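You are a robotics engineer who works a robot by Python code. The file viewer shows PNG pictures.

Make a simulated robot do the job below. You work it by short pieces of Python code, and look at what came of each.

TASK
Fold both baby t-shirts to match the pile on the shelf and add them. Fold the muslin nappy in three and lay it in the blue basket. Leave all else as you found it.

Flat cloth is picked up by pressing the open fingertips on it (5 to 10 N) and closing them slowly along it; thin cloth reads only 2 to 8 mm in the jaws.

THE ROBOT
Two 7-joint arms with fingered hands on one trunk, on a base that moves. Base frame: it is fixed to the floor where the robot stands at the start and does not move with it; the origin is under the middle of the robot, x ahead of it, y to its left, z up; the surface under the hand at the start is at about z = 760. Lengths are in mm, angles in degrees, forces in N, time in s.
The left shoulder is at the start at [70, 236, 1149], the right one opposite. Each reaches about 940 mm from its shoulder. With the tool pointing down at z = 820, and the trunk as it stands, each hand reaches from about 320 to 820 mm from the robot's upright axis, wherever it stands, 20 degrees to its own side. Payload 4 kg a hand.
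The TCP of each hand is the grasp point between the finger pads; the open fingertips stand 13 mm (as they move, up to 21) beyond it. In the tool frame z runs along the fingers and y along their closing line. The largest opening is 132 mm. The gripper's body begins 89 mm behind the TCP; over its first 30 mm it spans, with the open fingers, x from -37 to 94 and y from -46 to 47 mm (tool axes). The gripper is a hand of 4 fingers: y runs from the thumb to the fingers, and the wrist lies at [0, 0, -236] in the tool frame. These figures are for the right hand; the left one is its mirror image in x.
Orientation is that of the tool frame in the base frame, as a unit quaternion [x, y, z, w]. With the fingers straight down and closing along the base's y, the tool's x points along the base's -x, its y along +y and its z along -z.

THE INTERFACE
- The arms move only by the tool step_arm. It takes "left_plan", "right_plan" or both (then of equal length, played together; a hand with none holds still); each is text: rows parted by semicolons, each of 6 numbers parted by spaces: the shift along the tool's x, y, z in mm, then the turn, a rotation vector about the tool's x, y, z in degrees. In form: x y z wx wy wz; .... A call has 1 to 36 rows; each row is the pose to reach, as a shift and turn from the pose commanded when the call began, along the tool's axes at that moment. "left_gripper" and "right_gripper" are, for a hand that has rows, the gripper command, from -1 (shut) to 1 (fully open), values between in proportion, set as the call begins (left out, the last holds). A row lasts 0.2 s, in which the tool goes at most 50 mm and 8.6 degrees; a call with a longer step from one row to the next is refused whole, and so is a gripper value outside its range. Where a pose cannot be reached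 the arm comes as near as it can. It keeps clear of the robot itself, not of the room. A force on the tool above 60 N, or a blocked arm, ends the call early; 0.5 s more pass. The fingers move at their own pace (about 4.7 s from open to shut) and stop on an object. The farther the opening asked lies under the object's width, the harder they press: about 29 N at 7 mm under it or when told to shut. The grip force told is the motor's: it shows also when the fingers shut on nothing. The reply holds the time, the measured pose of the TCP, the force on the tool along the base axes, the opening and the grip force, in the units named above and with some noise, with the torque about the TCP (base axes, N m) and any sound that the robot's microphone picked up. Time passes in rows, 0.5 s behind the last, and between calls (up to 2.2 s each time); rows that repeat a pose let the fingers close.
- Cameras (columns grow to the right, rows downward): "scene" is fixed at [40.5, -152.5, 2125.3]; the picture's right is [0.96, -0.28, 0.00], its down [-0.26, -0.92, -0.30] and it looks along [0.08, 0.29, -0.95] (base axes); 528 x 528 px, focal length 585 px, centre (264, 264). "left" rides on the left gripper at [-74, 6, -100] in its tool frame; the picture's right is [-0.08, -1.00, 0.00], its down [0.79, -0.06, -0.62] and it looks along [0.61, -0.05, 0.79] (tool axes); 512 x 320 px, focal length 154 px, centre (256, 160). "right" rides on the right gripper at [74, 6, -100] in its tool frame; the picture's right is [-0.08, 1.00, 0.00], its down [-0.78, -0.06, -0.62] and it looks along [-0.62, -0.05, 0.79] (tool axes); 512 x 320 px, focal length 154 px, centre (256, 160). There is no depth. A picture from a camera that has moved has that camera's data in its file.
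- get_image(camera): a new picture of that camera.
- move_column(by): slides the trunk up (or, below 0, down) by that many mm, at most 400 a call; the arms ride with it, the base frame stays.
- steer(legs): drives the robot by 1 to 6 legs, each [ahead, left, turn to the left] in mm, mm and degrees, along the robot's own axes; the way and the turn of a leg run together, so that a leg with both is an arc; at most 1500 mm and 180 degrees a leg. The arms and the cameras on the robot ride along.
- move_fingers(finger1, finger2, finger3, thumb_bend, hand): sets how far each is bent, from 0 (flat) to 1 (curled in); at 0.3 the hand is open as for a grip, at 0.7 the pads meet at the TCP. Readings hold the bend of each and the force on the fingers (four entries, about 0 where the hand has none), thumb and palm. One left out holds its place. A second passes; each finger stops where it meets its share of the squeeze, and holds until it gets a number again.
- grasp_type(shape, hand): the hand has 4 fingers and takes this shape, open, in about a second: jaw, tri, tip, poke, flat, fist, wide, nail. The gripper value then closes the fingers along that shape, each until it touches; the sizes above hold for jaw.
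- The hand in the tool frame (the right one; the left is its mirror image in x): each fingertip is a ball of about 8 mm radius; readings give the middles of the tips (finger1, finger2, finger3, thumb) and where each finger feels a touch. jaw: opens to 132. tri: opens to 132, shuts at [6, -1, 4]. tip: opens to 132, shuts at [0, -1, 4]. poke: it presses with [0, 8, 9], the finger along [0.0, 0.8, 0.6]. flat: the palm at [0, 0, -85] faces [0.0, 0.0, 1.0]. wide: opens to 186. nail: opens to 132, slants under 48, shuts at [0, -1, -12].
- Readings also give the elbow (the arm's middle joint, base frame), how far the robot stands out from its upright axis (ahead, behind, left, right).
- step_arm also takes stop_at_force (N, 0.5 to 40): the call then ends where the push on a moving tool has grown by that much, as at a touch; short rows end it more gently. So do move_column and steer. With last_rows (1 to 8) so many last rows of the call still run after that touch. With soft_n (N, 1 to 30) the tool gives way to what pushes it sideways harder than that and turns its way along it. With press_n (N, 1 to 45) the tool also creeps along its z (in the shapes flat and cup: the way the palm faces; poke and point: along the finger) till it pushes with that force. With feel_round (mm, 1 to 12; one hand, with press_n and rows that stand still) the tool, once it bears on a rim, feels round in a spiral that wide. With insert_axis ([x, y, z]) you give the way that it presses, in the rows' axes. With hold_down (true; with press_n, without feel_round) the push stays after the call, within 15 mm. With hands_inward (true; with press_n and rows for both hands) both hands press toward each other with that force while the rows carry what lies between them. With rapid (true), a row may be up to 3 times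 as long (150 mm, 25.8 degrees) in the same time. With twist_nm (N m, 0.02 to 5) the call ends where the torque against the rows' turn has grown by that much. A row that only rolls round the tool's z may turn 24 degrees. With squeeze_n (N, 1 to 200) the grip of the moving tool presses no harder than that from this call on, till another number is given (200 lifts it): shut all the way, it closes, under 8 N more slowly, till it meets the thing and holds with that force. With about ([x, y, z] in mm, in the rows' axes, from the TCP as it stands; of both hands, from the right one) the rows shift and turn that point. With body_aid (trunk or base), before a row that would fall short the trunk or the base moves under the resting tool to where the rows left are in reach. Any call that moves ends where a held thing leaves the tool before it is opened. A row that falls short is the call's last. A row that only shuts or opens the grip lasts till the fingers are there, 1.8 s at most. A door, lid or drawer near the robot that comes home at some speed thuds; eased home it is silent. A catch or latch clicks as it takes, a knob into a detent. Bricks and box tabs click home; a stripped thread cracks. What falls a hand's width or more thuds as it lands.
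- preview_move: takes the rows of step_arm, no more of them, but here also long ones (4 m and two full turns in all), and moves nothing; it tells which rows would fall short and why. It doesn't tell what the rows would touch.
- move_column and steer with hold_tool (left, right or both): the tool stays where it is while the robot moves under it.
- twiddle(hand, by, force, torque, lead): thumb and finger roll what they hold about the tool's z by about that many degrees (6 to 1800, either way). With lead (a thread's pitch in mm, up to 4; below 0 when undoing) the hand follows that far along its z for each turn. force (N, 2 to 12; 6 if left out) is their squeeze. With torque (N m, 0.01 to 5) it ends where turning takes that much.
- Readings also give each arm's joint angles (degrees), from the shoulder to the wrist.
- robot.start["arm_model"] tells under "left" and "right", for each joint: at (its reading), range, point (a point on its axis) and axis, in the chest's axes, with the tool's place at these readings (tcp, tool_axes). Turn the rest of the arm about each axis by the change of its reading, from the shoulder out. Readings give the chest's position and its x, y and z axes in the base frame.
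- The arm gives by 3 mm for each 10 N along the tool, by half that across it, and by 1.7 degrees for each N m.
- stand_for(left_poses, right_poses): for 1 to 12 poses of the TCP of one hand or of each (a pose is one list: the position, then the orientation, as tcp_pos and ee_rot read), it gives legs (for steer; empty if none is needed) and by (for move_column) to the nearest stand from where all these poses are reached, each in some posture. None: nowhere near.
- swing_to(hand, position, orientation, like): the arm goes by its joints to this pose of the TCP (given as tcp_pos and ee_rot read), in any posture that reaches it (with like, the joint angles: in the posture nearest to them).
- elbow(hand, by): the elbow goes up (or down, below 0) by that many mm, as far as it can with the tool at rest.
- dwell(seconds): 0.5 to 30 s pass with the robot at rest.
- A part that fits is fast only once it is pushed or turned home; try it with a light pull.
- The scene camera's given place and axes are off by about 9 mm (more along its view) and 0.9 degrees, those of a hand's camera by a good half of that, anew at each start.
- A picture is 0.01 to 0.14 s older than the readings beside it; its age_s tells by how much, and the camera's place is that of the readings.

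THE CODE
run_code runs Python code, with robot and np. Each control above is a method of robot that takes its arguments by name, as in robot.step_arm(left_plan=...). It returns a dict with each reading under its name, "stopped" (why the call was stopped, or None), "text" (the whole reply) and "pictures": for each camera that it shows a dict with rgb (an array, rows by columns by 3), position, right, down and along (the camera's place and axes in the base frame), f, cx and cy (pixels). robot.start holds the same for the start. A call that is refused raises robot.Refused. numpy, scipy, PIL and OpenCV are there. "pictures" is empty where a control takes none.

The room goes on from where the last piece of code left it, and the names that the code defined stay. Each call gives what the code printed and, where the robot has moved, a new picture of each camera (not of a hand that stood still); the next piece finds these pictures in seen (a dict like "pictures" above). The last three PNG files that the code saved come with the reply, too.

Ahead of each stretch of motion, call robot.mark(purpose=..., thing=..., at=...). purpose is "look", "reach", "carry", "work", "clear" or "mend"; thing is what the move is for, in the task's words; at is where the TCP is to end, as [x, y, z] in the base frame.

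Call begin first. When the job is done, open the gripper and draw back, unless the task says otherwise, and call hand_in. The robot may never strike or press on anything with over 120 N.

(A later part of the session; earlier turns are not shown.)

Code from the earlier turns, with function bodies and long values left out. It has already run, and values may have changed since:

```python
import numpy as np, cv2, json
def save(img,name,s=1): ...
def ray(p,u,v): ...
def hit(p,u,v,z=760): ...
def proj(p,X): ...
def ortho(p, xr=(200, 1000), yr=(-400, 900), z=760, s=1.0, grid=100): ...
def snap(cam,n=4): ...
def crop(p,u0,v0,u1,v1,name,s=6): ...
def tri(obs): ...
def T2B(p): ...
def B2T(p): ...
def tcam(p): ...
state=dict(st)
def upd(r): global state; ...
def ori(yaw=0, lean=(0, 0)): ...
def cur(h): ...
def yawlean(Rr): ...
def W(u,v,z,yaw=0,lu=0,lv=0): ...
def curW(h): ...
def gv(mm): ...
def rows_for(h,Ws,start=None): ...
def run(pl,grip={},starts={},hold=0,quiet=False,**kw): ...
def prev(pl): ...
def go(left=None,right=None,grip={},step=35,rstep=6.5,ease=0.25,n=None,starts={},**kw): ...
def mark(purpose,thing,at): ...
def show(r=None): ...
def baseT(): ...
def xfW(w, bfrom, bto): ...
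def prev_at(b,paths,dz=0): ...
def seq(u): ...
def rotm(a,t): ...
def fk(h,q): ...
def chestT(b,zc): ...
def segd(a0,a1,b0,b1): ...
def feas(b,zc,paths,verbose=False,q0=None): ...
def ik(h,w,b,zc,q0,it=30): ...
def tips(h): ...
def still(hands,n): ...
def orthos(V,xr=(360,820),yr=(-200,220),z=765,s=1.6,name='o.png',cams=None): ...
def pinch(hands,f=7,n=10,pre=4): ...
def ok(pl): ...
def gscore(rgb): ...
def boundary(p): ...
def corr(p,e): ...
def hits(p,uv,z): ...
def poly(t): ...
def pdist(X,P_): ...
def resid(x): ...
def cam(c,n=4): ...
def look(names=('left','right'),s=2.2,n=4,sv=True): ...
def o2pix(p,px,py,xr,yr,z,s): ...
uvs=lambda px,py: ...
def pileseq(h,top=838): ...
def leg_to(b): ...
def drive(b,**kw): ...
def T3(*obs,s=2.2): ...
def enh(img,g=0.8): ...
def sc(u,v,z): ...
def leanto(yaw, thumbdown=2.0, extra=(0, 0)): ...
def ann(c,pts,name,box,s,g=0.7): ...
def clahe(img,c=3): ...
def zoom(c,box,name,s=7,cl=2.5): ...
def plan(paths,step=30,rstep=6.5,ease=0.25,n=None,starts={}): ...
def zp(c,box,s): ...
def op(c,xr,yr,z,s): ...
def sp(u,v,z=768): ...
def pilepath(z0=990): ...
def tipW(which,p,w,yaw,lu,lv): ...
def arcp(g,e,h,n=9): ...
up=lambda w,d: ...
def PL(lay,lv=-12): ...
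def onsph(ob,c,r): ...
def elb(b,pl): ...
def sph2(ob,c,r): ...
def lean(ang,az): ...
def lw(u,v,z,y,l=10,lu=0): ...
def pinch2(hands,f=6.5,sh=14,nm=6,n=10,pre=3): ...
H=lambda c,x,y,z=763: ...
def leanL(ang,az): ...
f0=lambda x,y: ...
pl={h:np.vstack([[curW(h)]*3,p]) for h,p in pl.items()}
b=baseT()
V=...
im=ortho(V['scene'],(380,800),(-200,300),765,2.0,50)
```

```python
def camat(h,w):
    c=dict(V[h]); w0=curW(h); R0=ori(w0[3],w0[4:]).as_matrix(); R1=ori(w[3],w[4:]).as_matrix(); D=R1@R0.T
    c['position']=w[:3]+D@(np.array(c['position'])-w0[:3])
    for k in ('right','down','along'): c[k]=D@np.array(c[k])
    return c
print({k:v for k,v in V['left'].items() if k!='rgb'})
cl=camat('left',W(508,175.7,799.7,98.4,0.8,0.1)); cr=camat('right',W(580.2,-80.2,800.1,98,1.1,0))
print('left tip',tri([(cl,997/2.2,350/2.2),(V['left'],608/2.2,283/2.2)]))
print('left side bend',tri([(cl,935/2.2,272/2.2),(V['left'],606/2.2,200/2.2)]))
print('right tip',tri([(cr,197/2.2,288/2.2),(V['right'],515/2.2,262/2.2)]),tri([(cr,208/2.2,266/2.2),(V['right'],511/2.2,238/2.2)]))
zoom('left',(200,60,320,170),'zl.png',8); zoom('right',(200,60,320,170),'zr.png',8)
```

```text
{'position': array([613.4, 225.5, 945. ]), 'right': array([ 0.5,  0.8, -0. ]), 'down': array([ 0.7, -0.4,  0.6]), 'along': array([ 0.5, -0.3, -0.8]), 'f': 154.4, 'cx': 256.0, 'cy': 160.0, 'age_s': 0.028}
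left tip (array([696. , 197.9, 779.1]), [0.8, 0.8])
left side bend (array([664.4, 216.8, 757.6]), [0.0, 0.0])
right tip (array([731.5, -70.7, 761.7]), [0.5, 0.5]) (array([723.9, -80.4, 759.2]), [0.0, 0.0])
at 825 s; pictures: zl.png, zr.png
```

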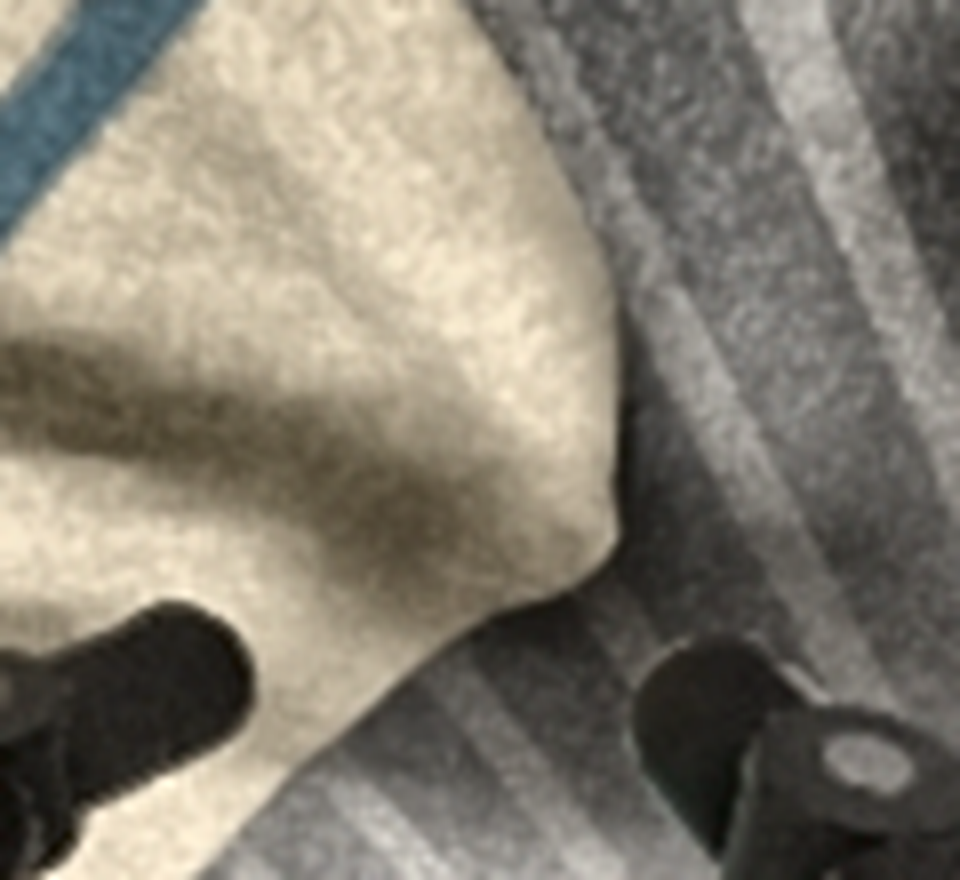

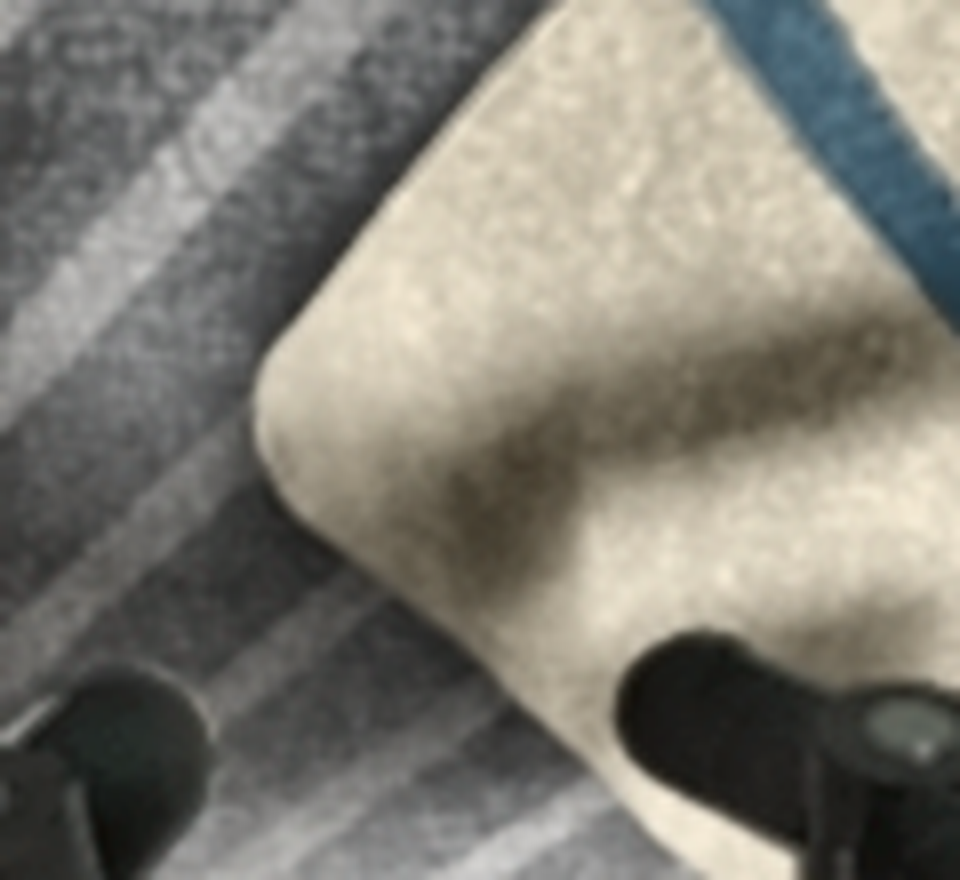

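```python
mark('reach','muslin nappy',(698,-50,779))
pl=plan({'left':[W(688,196,812,137,1,1),W(688,196,779,135,1,1)],'right':[W(700,-53,812,51,1.1,-0.9),W(698.5,-50.5,779,50,1.1,-0.9)]},step=14)
r=run(pl,quiet=True,stop_at_force=6)
print(r['stopped'],curW('left'),curW('right'))
V=look(['left','right'])
```

```text
None [688.  196.1 779.4 135.2   1.    1. ] [699.  -50.1 778.9  50.4   1.2  -0.8]
at 828 s; pictures: scene, right, left, left.png, right.png
```

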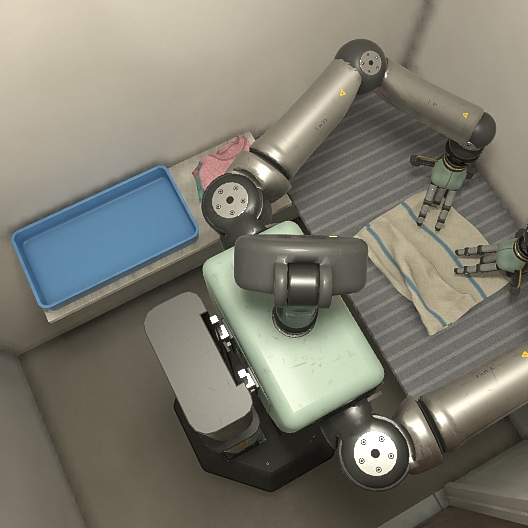

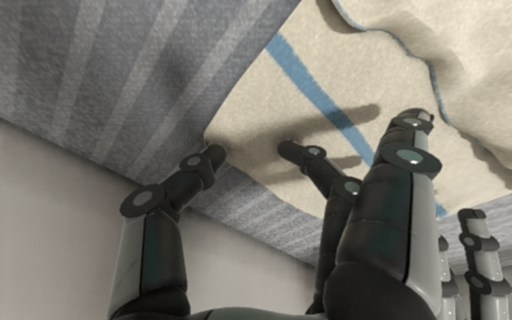

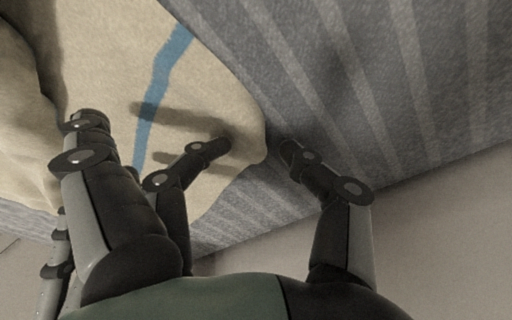

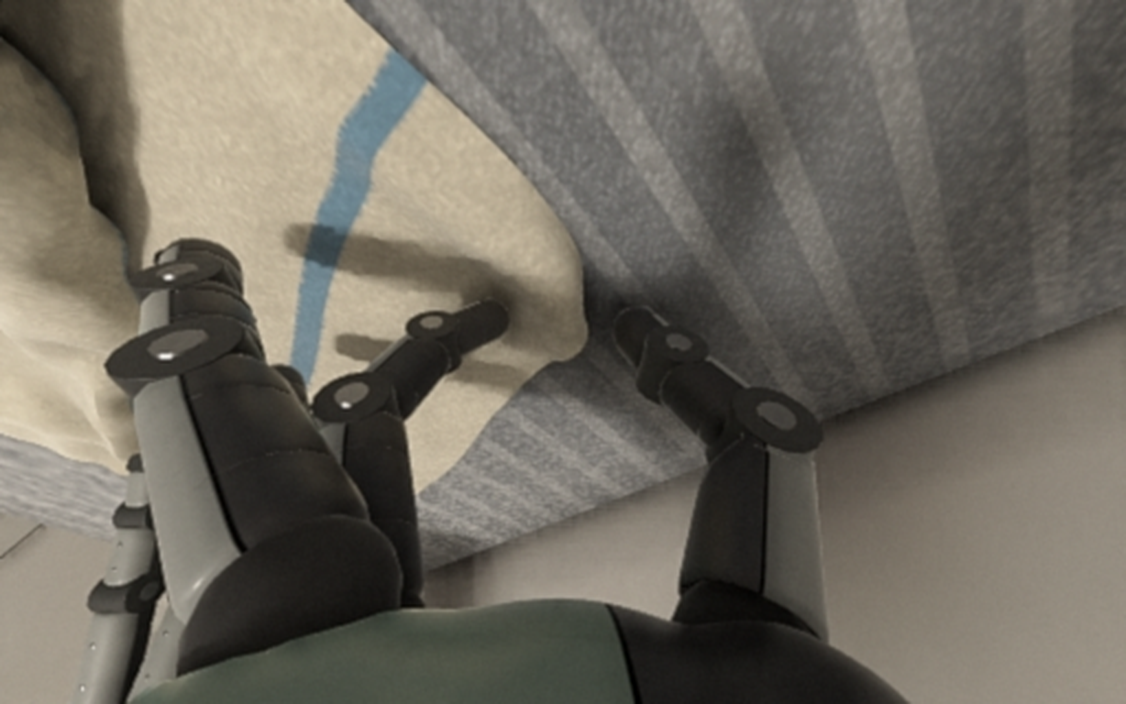

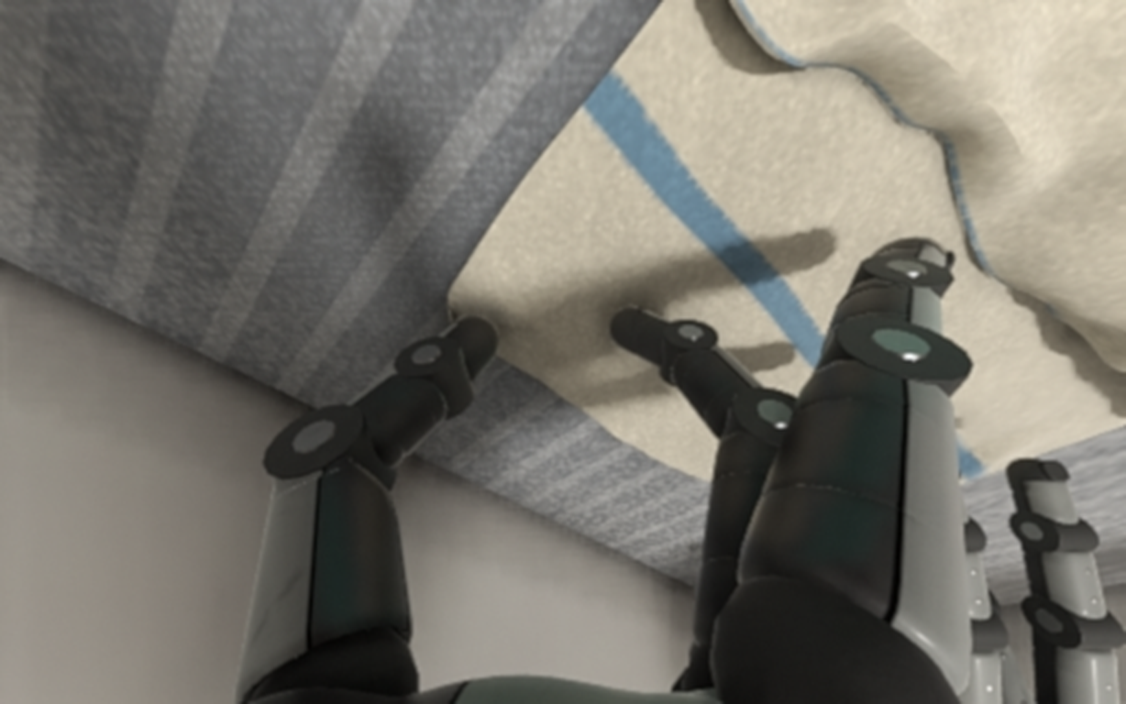

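```python
r=pinch2(['left','right'],f=6.5,sh=12)
gl,gr=curW('left'),curW('right')
mark('work','muslin nappy',(680,-42,803))
pl=plan({'left':[gl+np.array([-3,0,30,0,0,0])],'right':[gr+np.array([-3,0,30,0,0,0])]},step=9)
r=run(pl)
V=look(['left','right'])
```

```text
touch [('left', array([688.8, 195.7, 775.2]), 4.9), ('right', array([698.7, -50.5, 773.5]), 6.3)]
t 831.6 stopped None base [84.5, 13.8, 12.5]
  left [681.5 187.5 776.  135.2   0.4   0.8] F [0.9 2.4 7.8] w 0.0 gf 0.0 elb [ 477.  360. 1205.] j [ 103.   25. -124.   83.  -63.   16.   13.]
  right [690.3 -43.2 772.7  50.1   0.8  -0.8] F [ 0.8 -0.7  1.7] w 13.3 gf 28.9 elb [ 503. -242. 1191.] j [ 100.    5. -121.   70.  -64.   20.   17.]
["left joints allow a turn about the tool's z of: [190.0, -170.0]", "right joints allow a turn about the tool's z of: [160.0, -200.0]"]
t 833.2 stopped None base [84.6, 13.7, 12.5]
  left [676.8 187.4 802.9 135.1   0.8   1. ] F [-0.4 -0.4 -0.2] w 0.0 gf 28.7 elb [ 471.  366. 1220.] j [ 106.   26. -123.   86.  -65.   17.   14.]
  right [687.2 -42.3 801.   50.2   1.   -0.9] F [ 0.5 -0.  -0.2] w 10.2 gf 28.7 elb [ 501. -248. 1209.] j [ 103.    6. -120.   73.  -66.   21.   18.]
["left joints allow a turn about the tool's z of: [190.0, -160.0]", "right joints allow a turn about the tool's z of: [160.0, -210.0]"]
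at 833 s; pictures: scene, right, left, left.png, right.png
```

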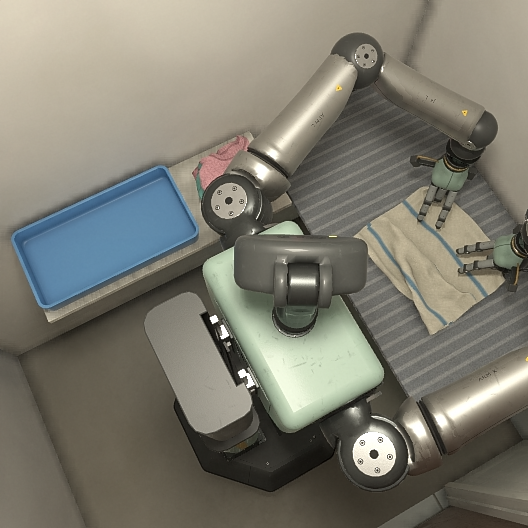

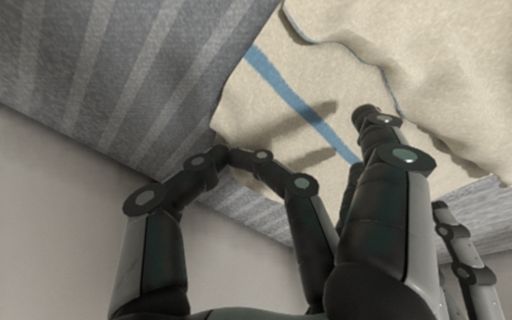

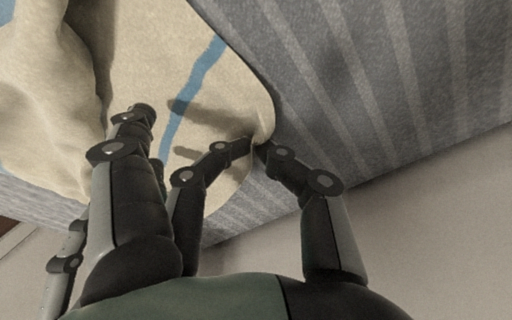

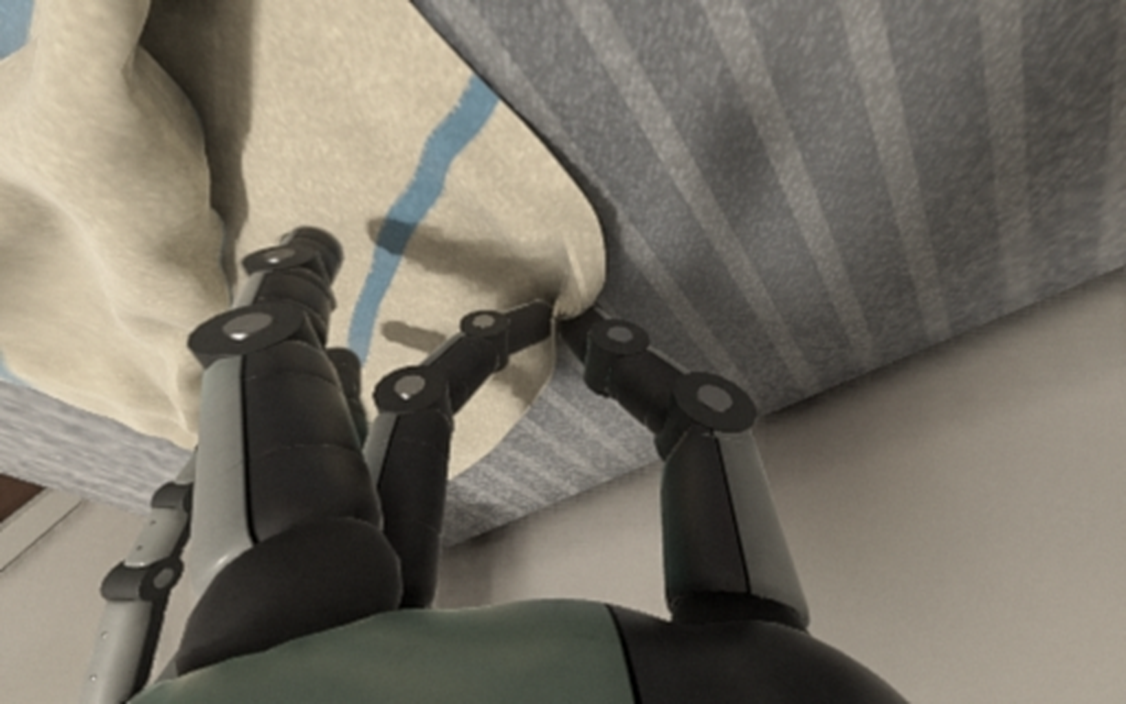

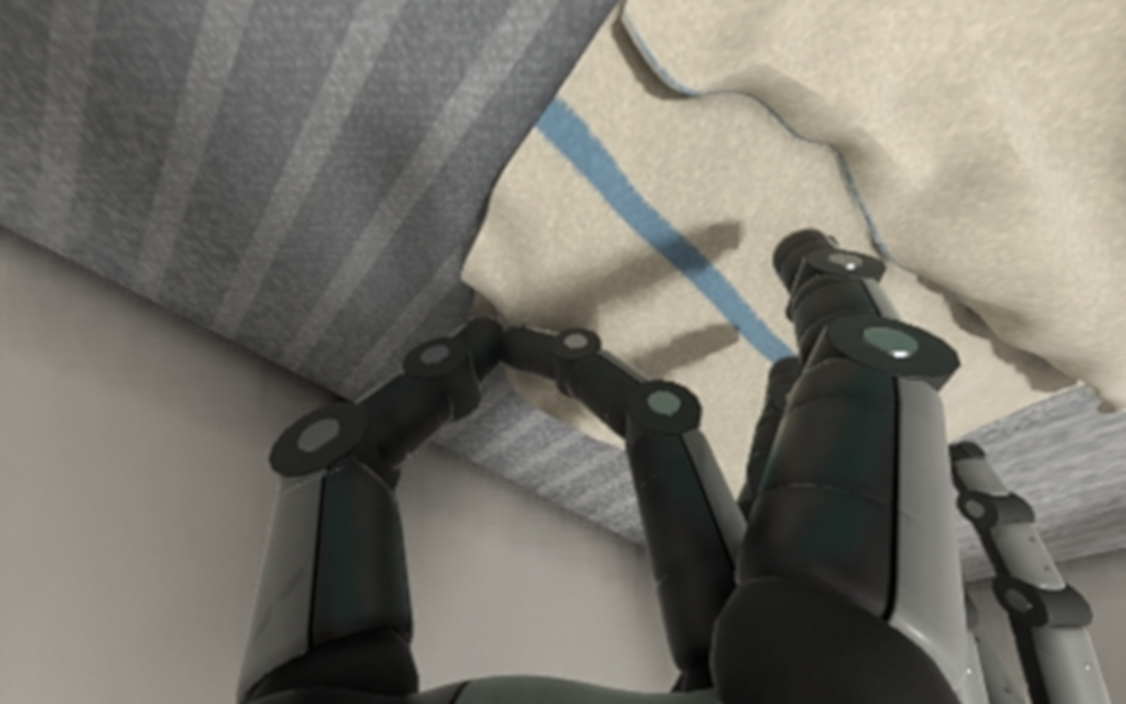

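```python
zoom('right',(180,80,300,210),'zr.png',8); zoom('left',(200,80,320,210),'zl.png',8)
print(np.round(state['right_fingertips'],0),state['right_bend'],state['right_finger forces'])
im=ortho(V['scene'],(380,800),(-200,300),765,2.0,50); save(clahe(im,2.0),'o1.png',1)
```

```text
[[ 24.  78.   4.]
 [ -0. -12.  -2.]
 [-23.  88.  -0.]
 [ -1. -25.   2.]] [0.27, 0.79, 0.16, 0.59] [0.0, 0.0, 0.1, 0.0, 0.1, 0.0]
at 833 s; pictures: zr.png, zl.png, o1.png
```

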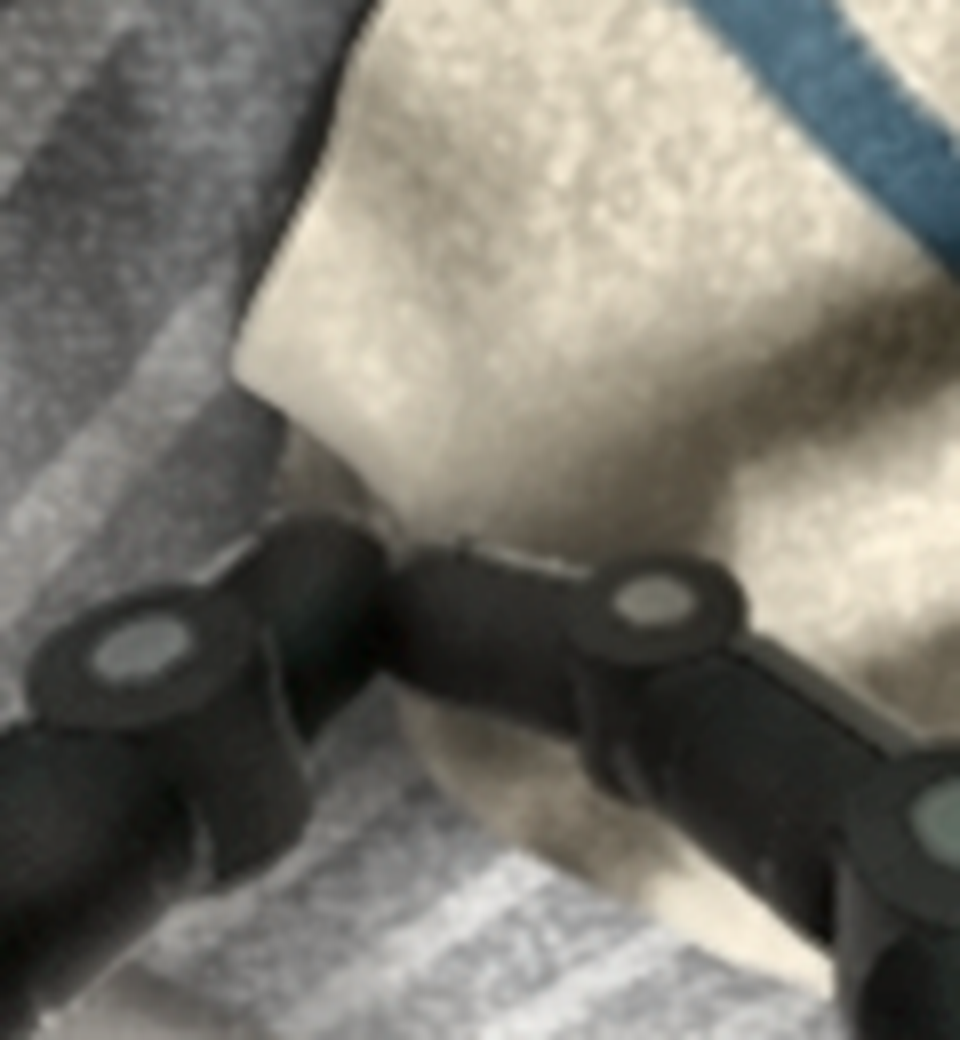

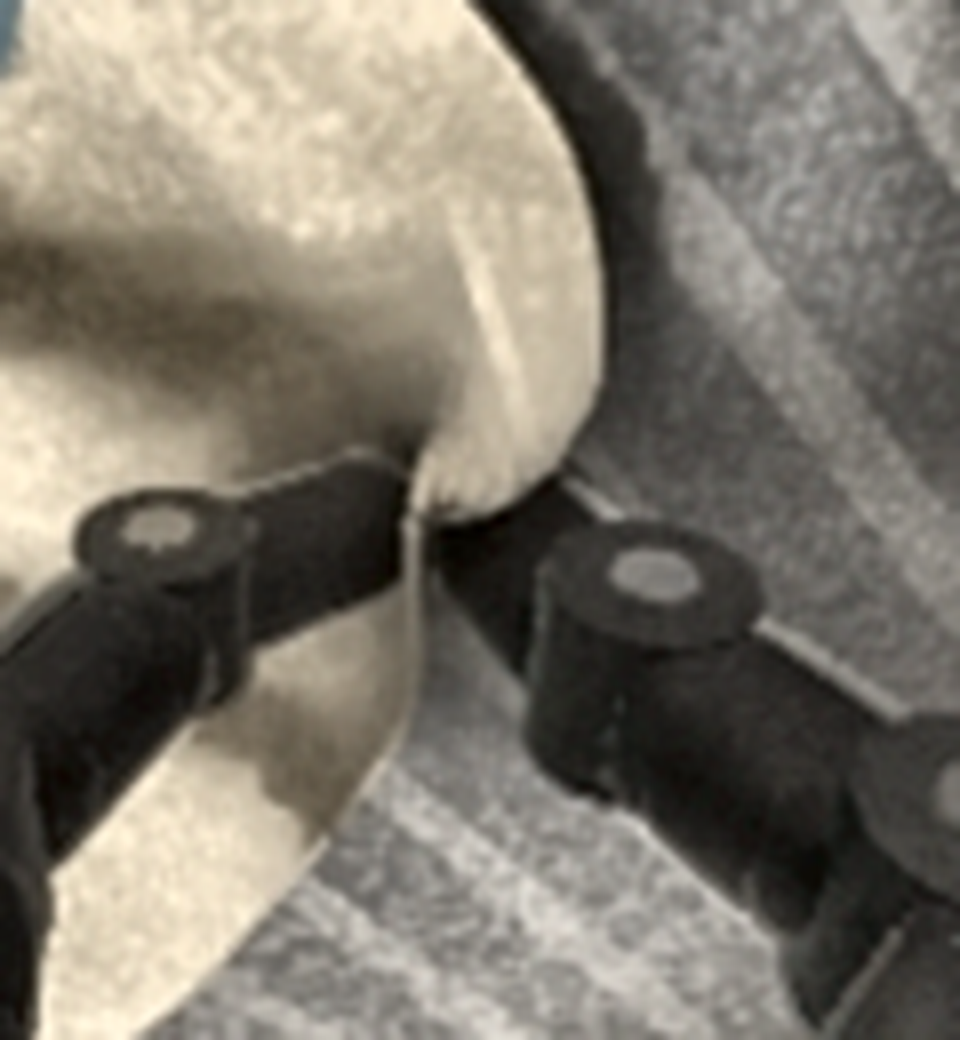

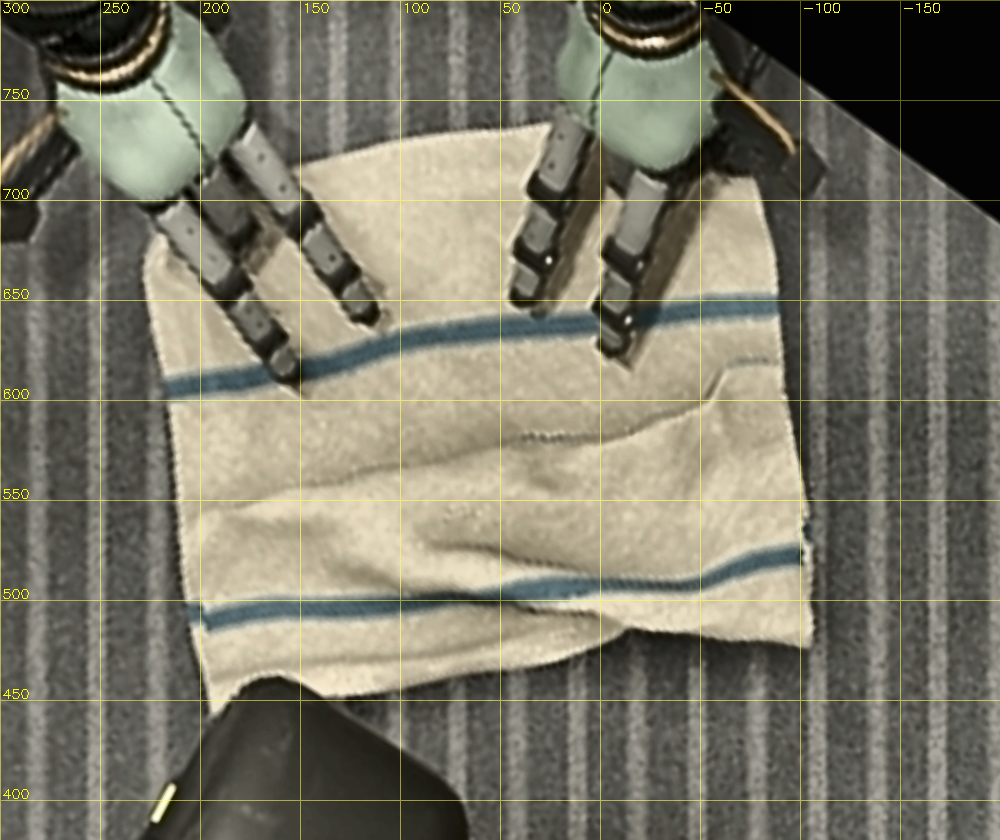

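```python
print(state['left_finger forces'],np.round(state['left_fingertips'],0))
pl=plan({'left':[W(662,187,826,128,0.8,1)],'right':[W(674,-43,820,57,1,-0.9)]},step=10)
r=run(pl)
V=look(['right'])
zoom('right',(180,80,300,210),'zr.png',8); zoom('left',(200,80,320,210),'zl.png',8)
```

```text
[0.0, 0.2, 0.1, 0.0, 0.0, 0.1] [[-22.  82.   2.]
 [ -0.   9.   6.]
 [ 23.  88.   0.]
 [ -1.  -9.   4.]]
t 834.6 stopped None base [84.6, 13.8, 12.5]
  left [661.9 186.3 825.8 128.1   0.9   1. ] F [-0.6  0.  -0.3] w 0.0 gf 29.1 elb [ 463.  375. 1237.] j [ 109.   28. -122.   91.  -66.   18.    9.]
  right [672.9 -43.5 819.4  57.    1.1  -1.2] F [ 0.5 -0.   0. ] w 9.9 gf 29.2 elb [ 496. -261. 1225.] j [ 105.    8. -119.   78.  -66.   21.   14.]
["left joints allow a turn about the tool's z of: [190.0, -170.0]", "right joints allow a turn about the tool's z of: [160.0, -200.0]"]
at 835 s; pictures: scene, right, left, right.png, zr.png, zl.png
```

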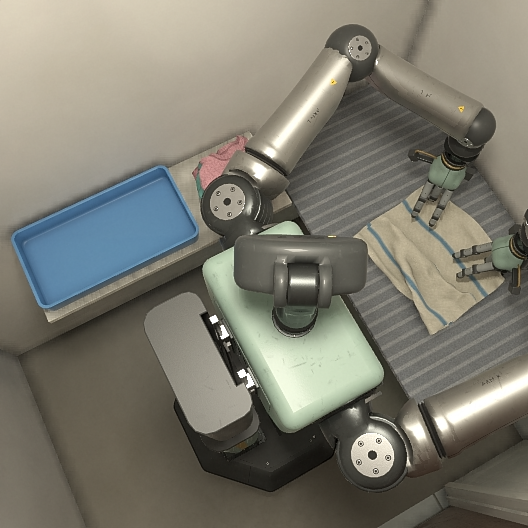

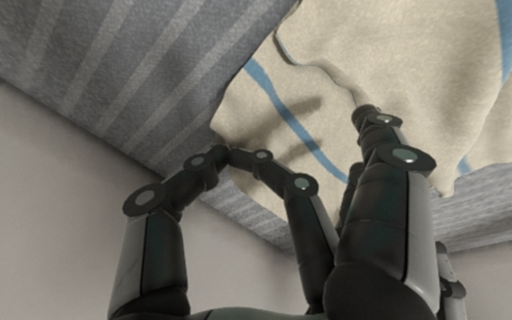

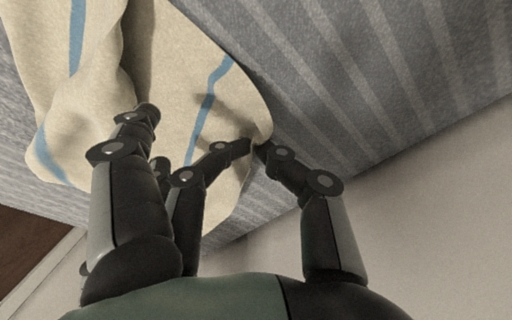

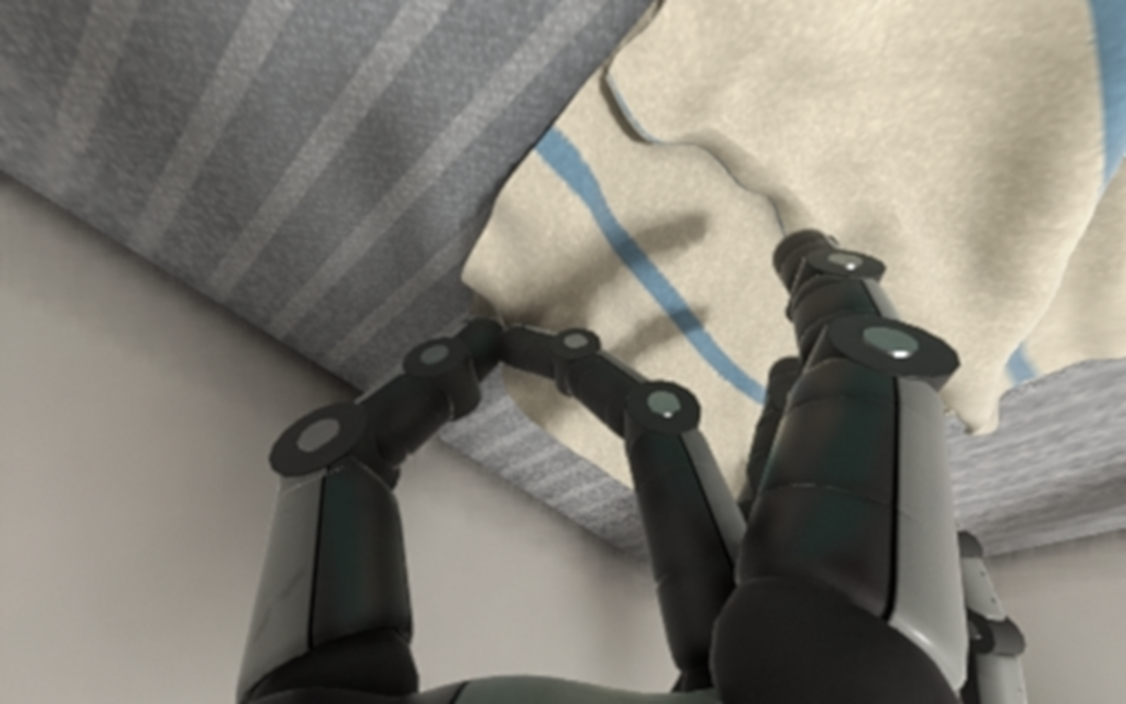

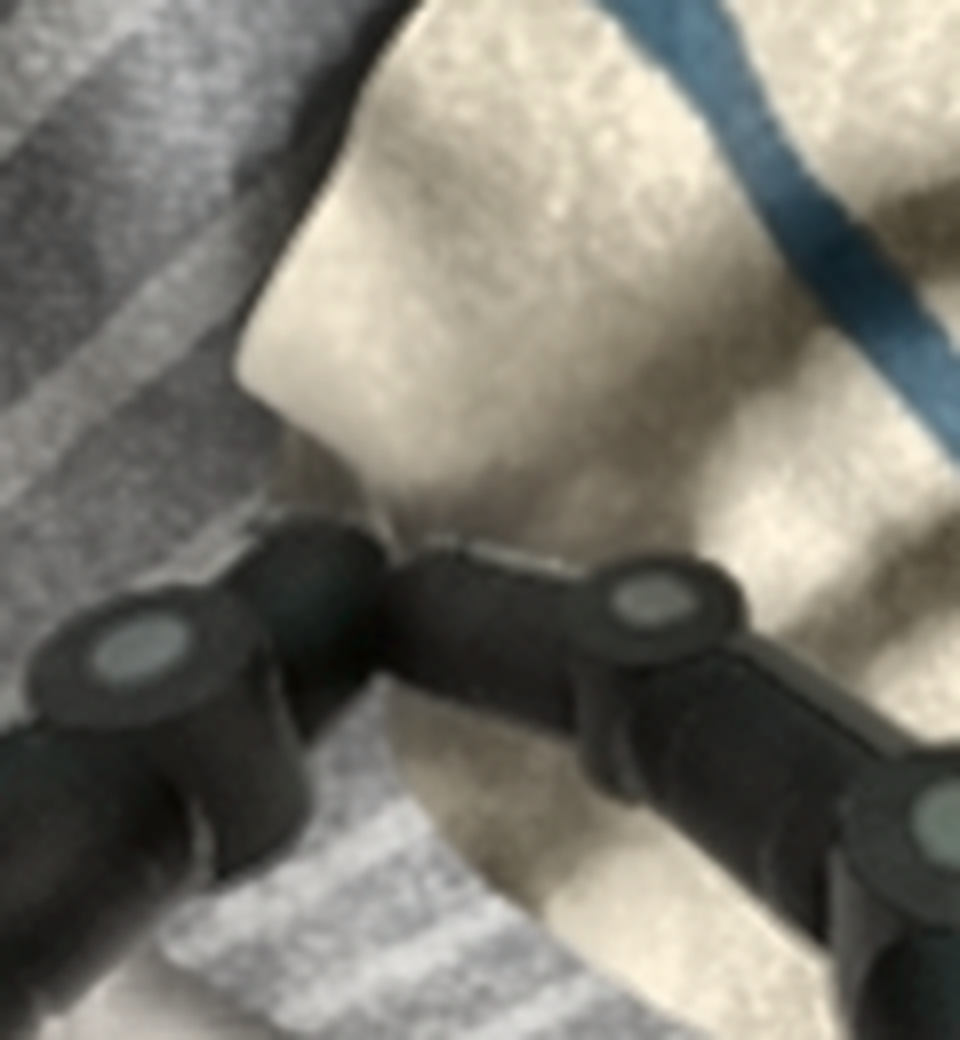

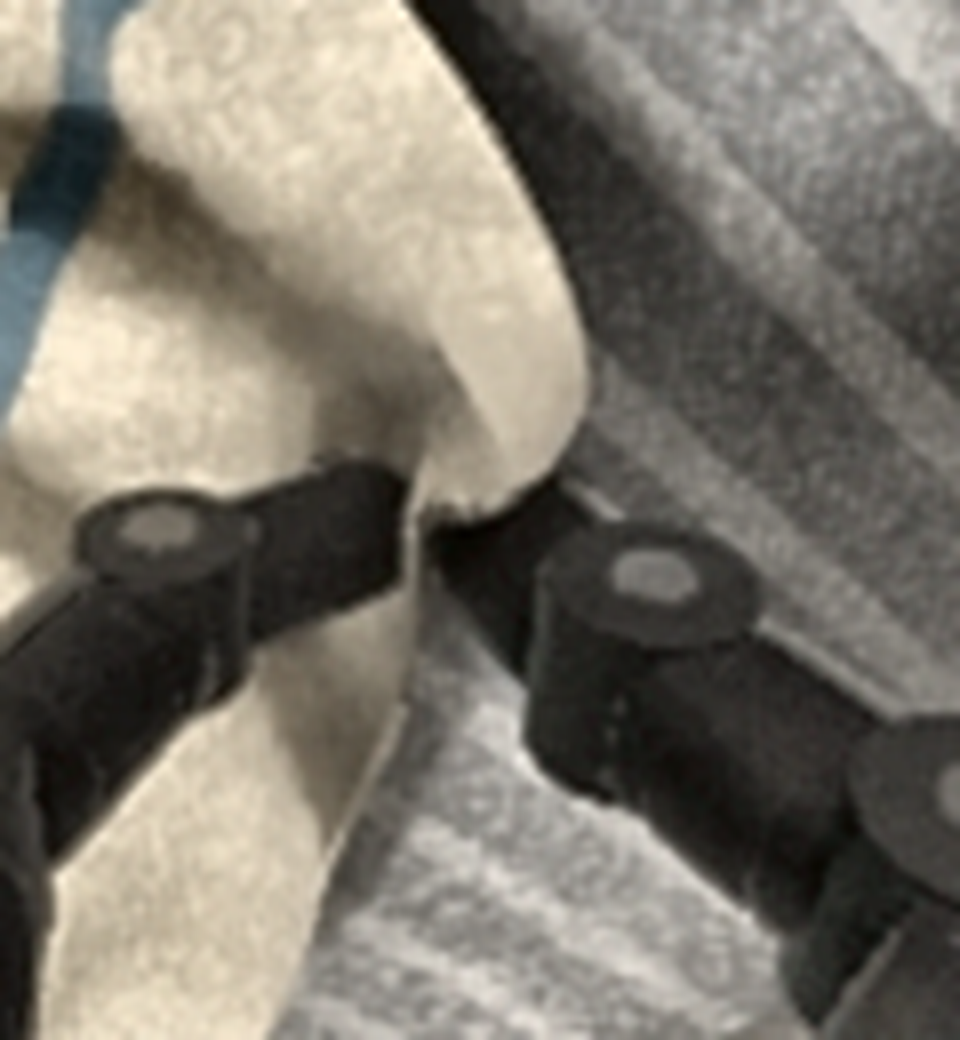

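```python
def Rp(u,v,z,yaw,lu=0,lv=0,off=18):
    a=np.radians(yaw); return W(u-off*np.sin(a),v+off*np.cos(a),z,yaw,lu,lv)
mark('work','muslin nappy',(520,-85,816))
pl=plan({'left':[W(628,188,866,113,0.5,0.5),W(572,187,878,97,0,0),W(520,184,861,81,0,0),W(484,182,824,68,0,0)],
         'right':[Rp(655,-58,850,75,.5,-.5),Rp(607,-65,862,94),Rp(562,-71,848,112),Rp(532,-75,817,128)]},step=14)
print(len(pl['left']),ok(pl)); print(elb(baseT(),pl))
if ok(pl):
    r=run(pl)
    V=look(['left','right'])
    im=ortho(V['scene'],(380,800),(-200,300),770,2.0,50); save(clahe(im,2.0),'o1.png',1)
```

```text
21 True
{'left': (np.float64(366.0), np.float64(429.0), array([ 417.,  429., 1259.]), 14), 'right': (np.float64(-331.0), np.float64(-251.0), array([ 470., -331., 1267.]), 23)}
t 837.0 stopped stopped in row 11 (right hand): the held thing left the tool; the commanded pose is now the measured one base [84.6, 13.7, 12.5]
  left [579.5 188.  877.4  99.   -0.2  -0.2] F [-0.5 -0.4  0.2] w 0.0 gf 29.1 elb [ 424.  413. 1283.] j [ 120.   35. -122.  113.  -68.   16.   -7.]
  right [594.5 -64.2 862.8  91.3  -0.2   0.1] F [0.4 0.  0.1] w 5.9 gf 0.1 elb [ 472. -307. 1282.] j [ 116.   16. -119.  103.  -64.   19.   -6.]
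["left joints allow a turn about the tool's z of: [170.0, -180.0]", "right joints allow a turn about the tool's z of: [180.0, -180.0]", 'stopped in row 11 (right hand): the held thing left the tool; the commanded pose is now the measured one']
at 838 s; pictures: scene, right, left, left.png, right.png, o1.png
```

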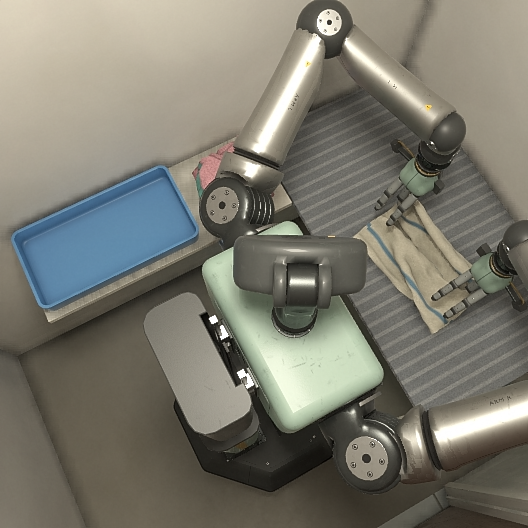

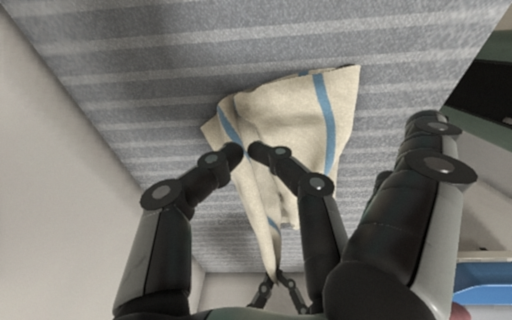

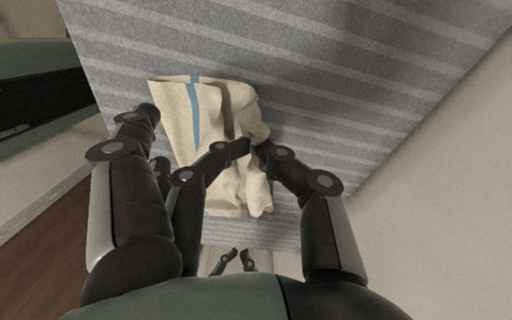

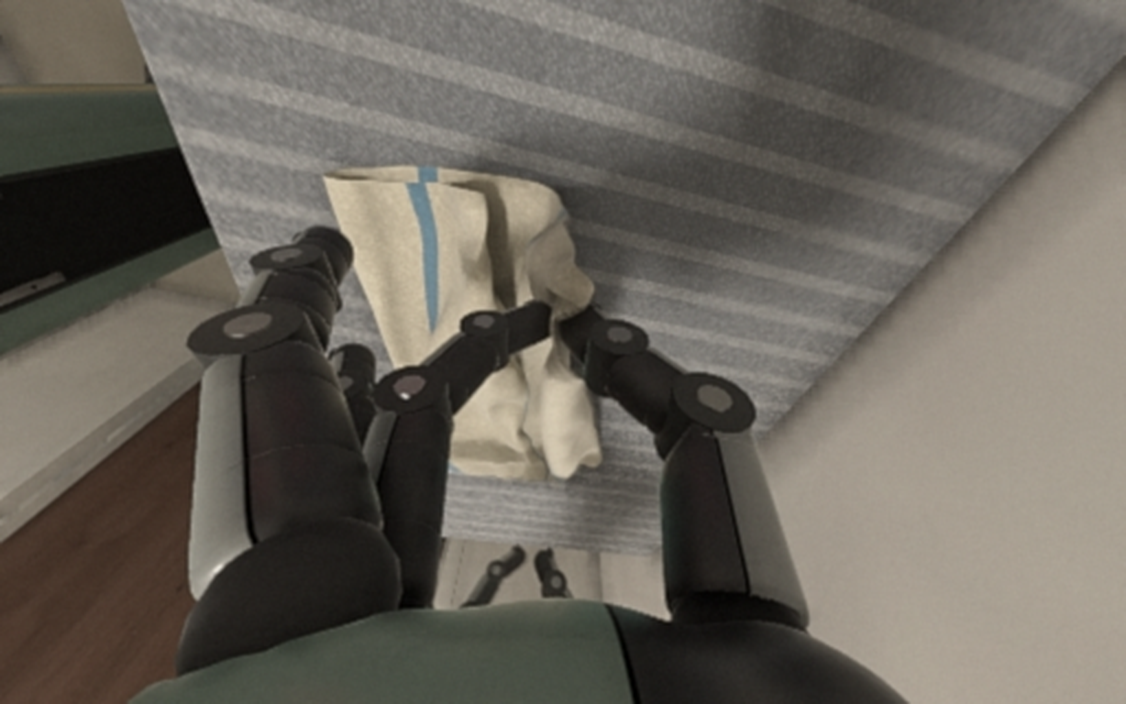

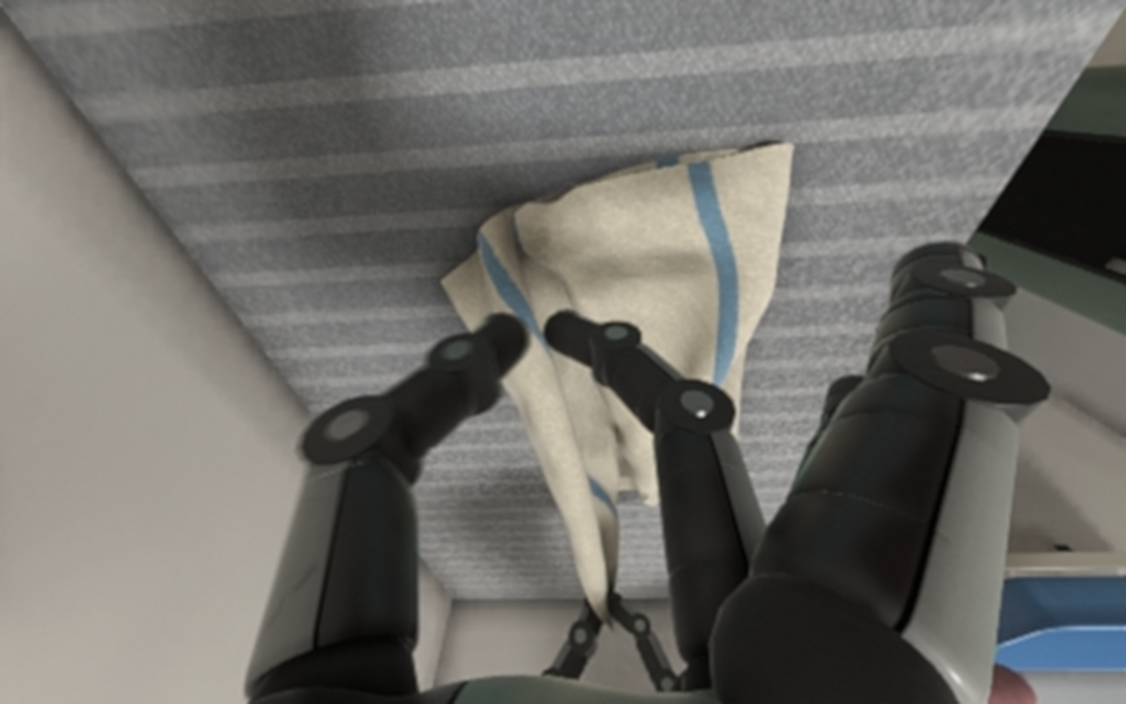

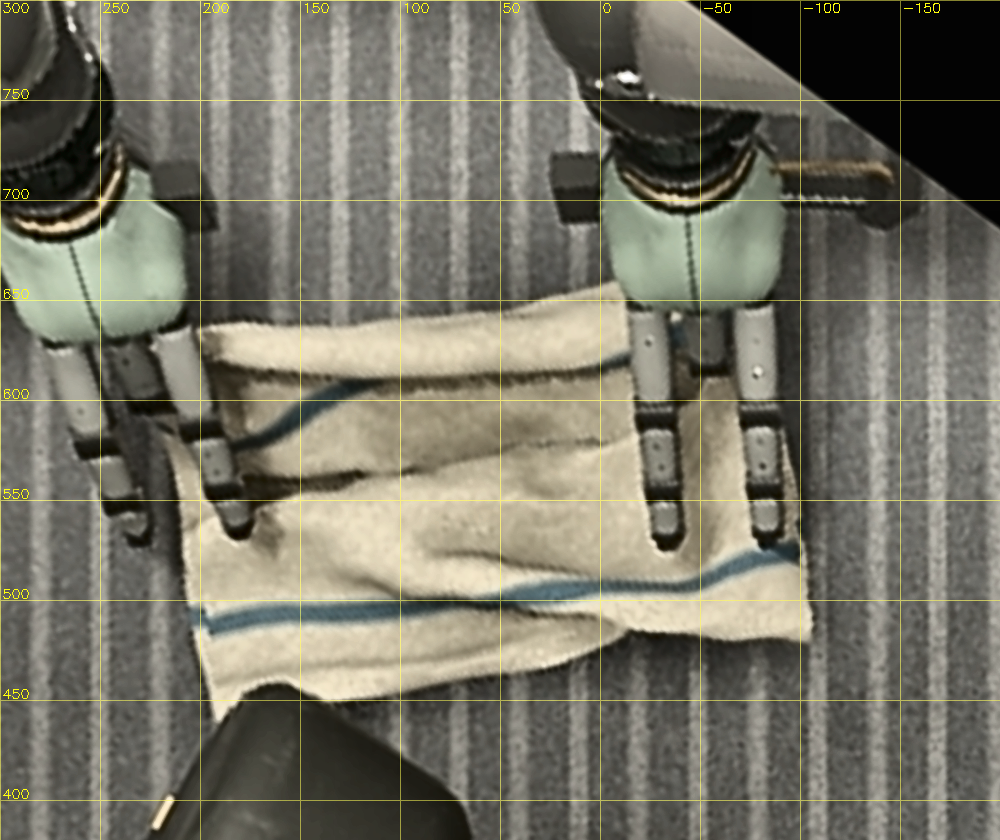

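```python
zoom('right',(185,70,305,200),'zr.png',8); zoom('left',(210,130,310,230),'zl.png',9)
save(clahe(np.ascontiguousarray(V['scene']['rgb'][190:345,370:510]),2.0),'zs.png',7)
print(tri([(V['right'],443/2.2,282/2.2),(V['left'],600/2.2,462/2.2)]))
print(tri([(V['right'],480/2.2,232/2.2),(V['left'],563/2.2,478/2.2)]))
print(hit(V['right'],443/2.2,282/2.2,763))
```

```text
(array([670.3, -40.3, 767.2]), [2.3, 2.3])
(array([638.4, -71.6, 772.5]), [1.2, 1.2])
[669.6 -38.8 763. ]
at 838 s; pictures: zr.png, zl.png, zs.png
```

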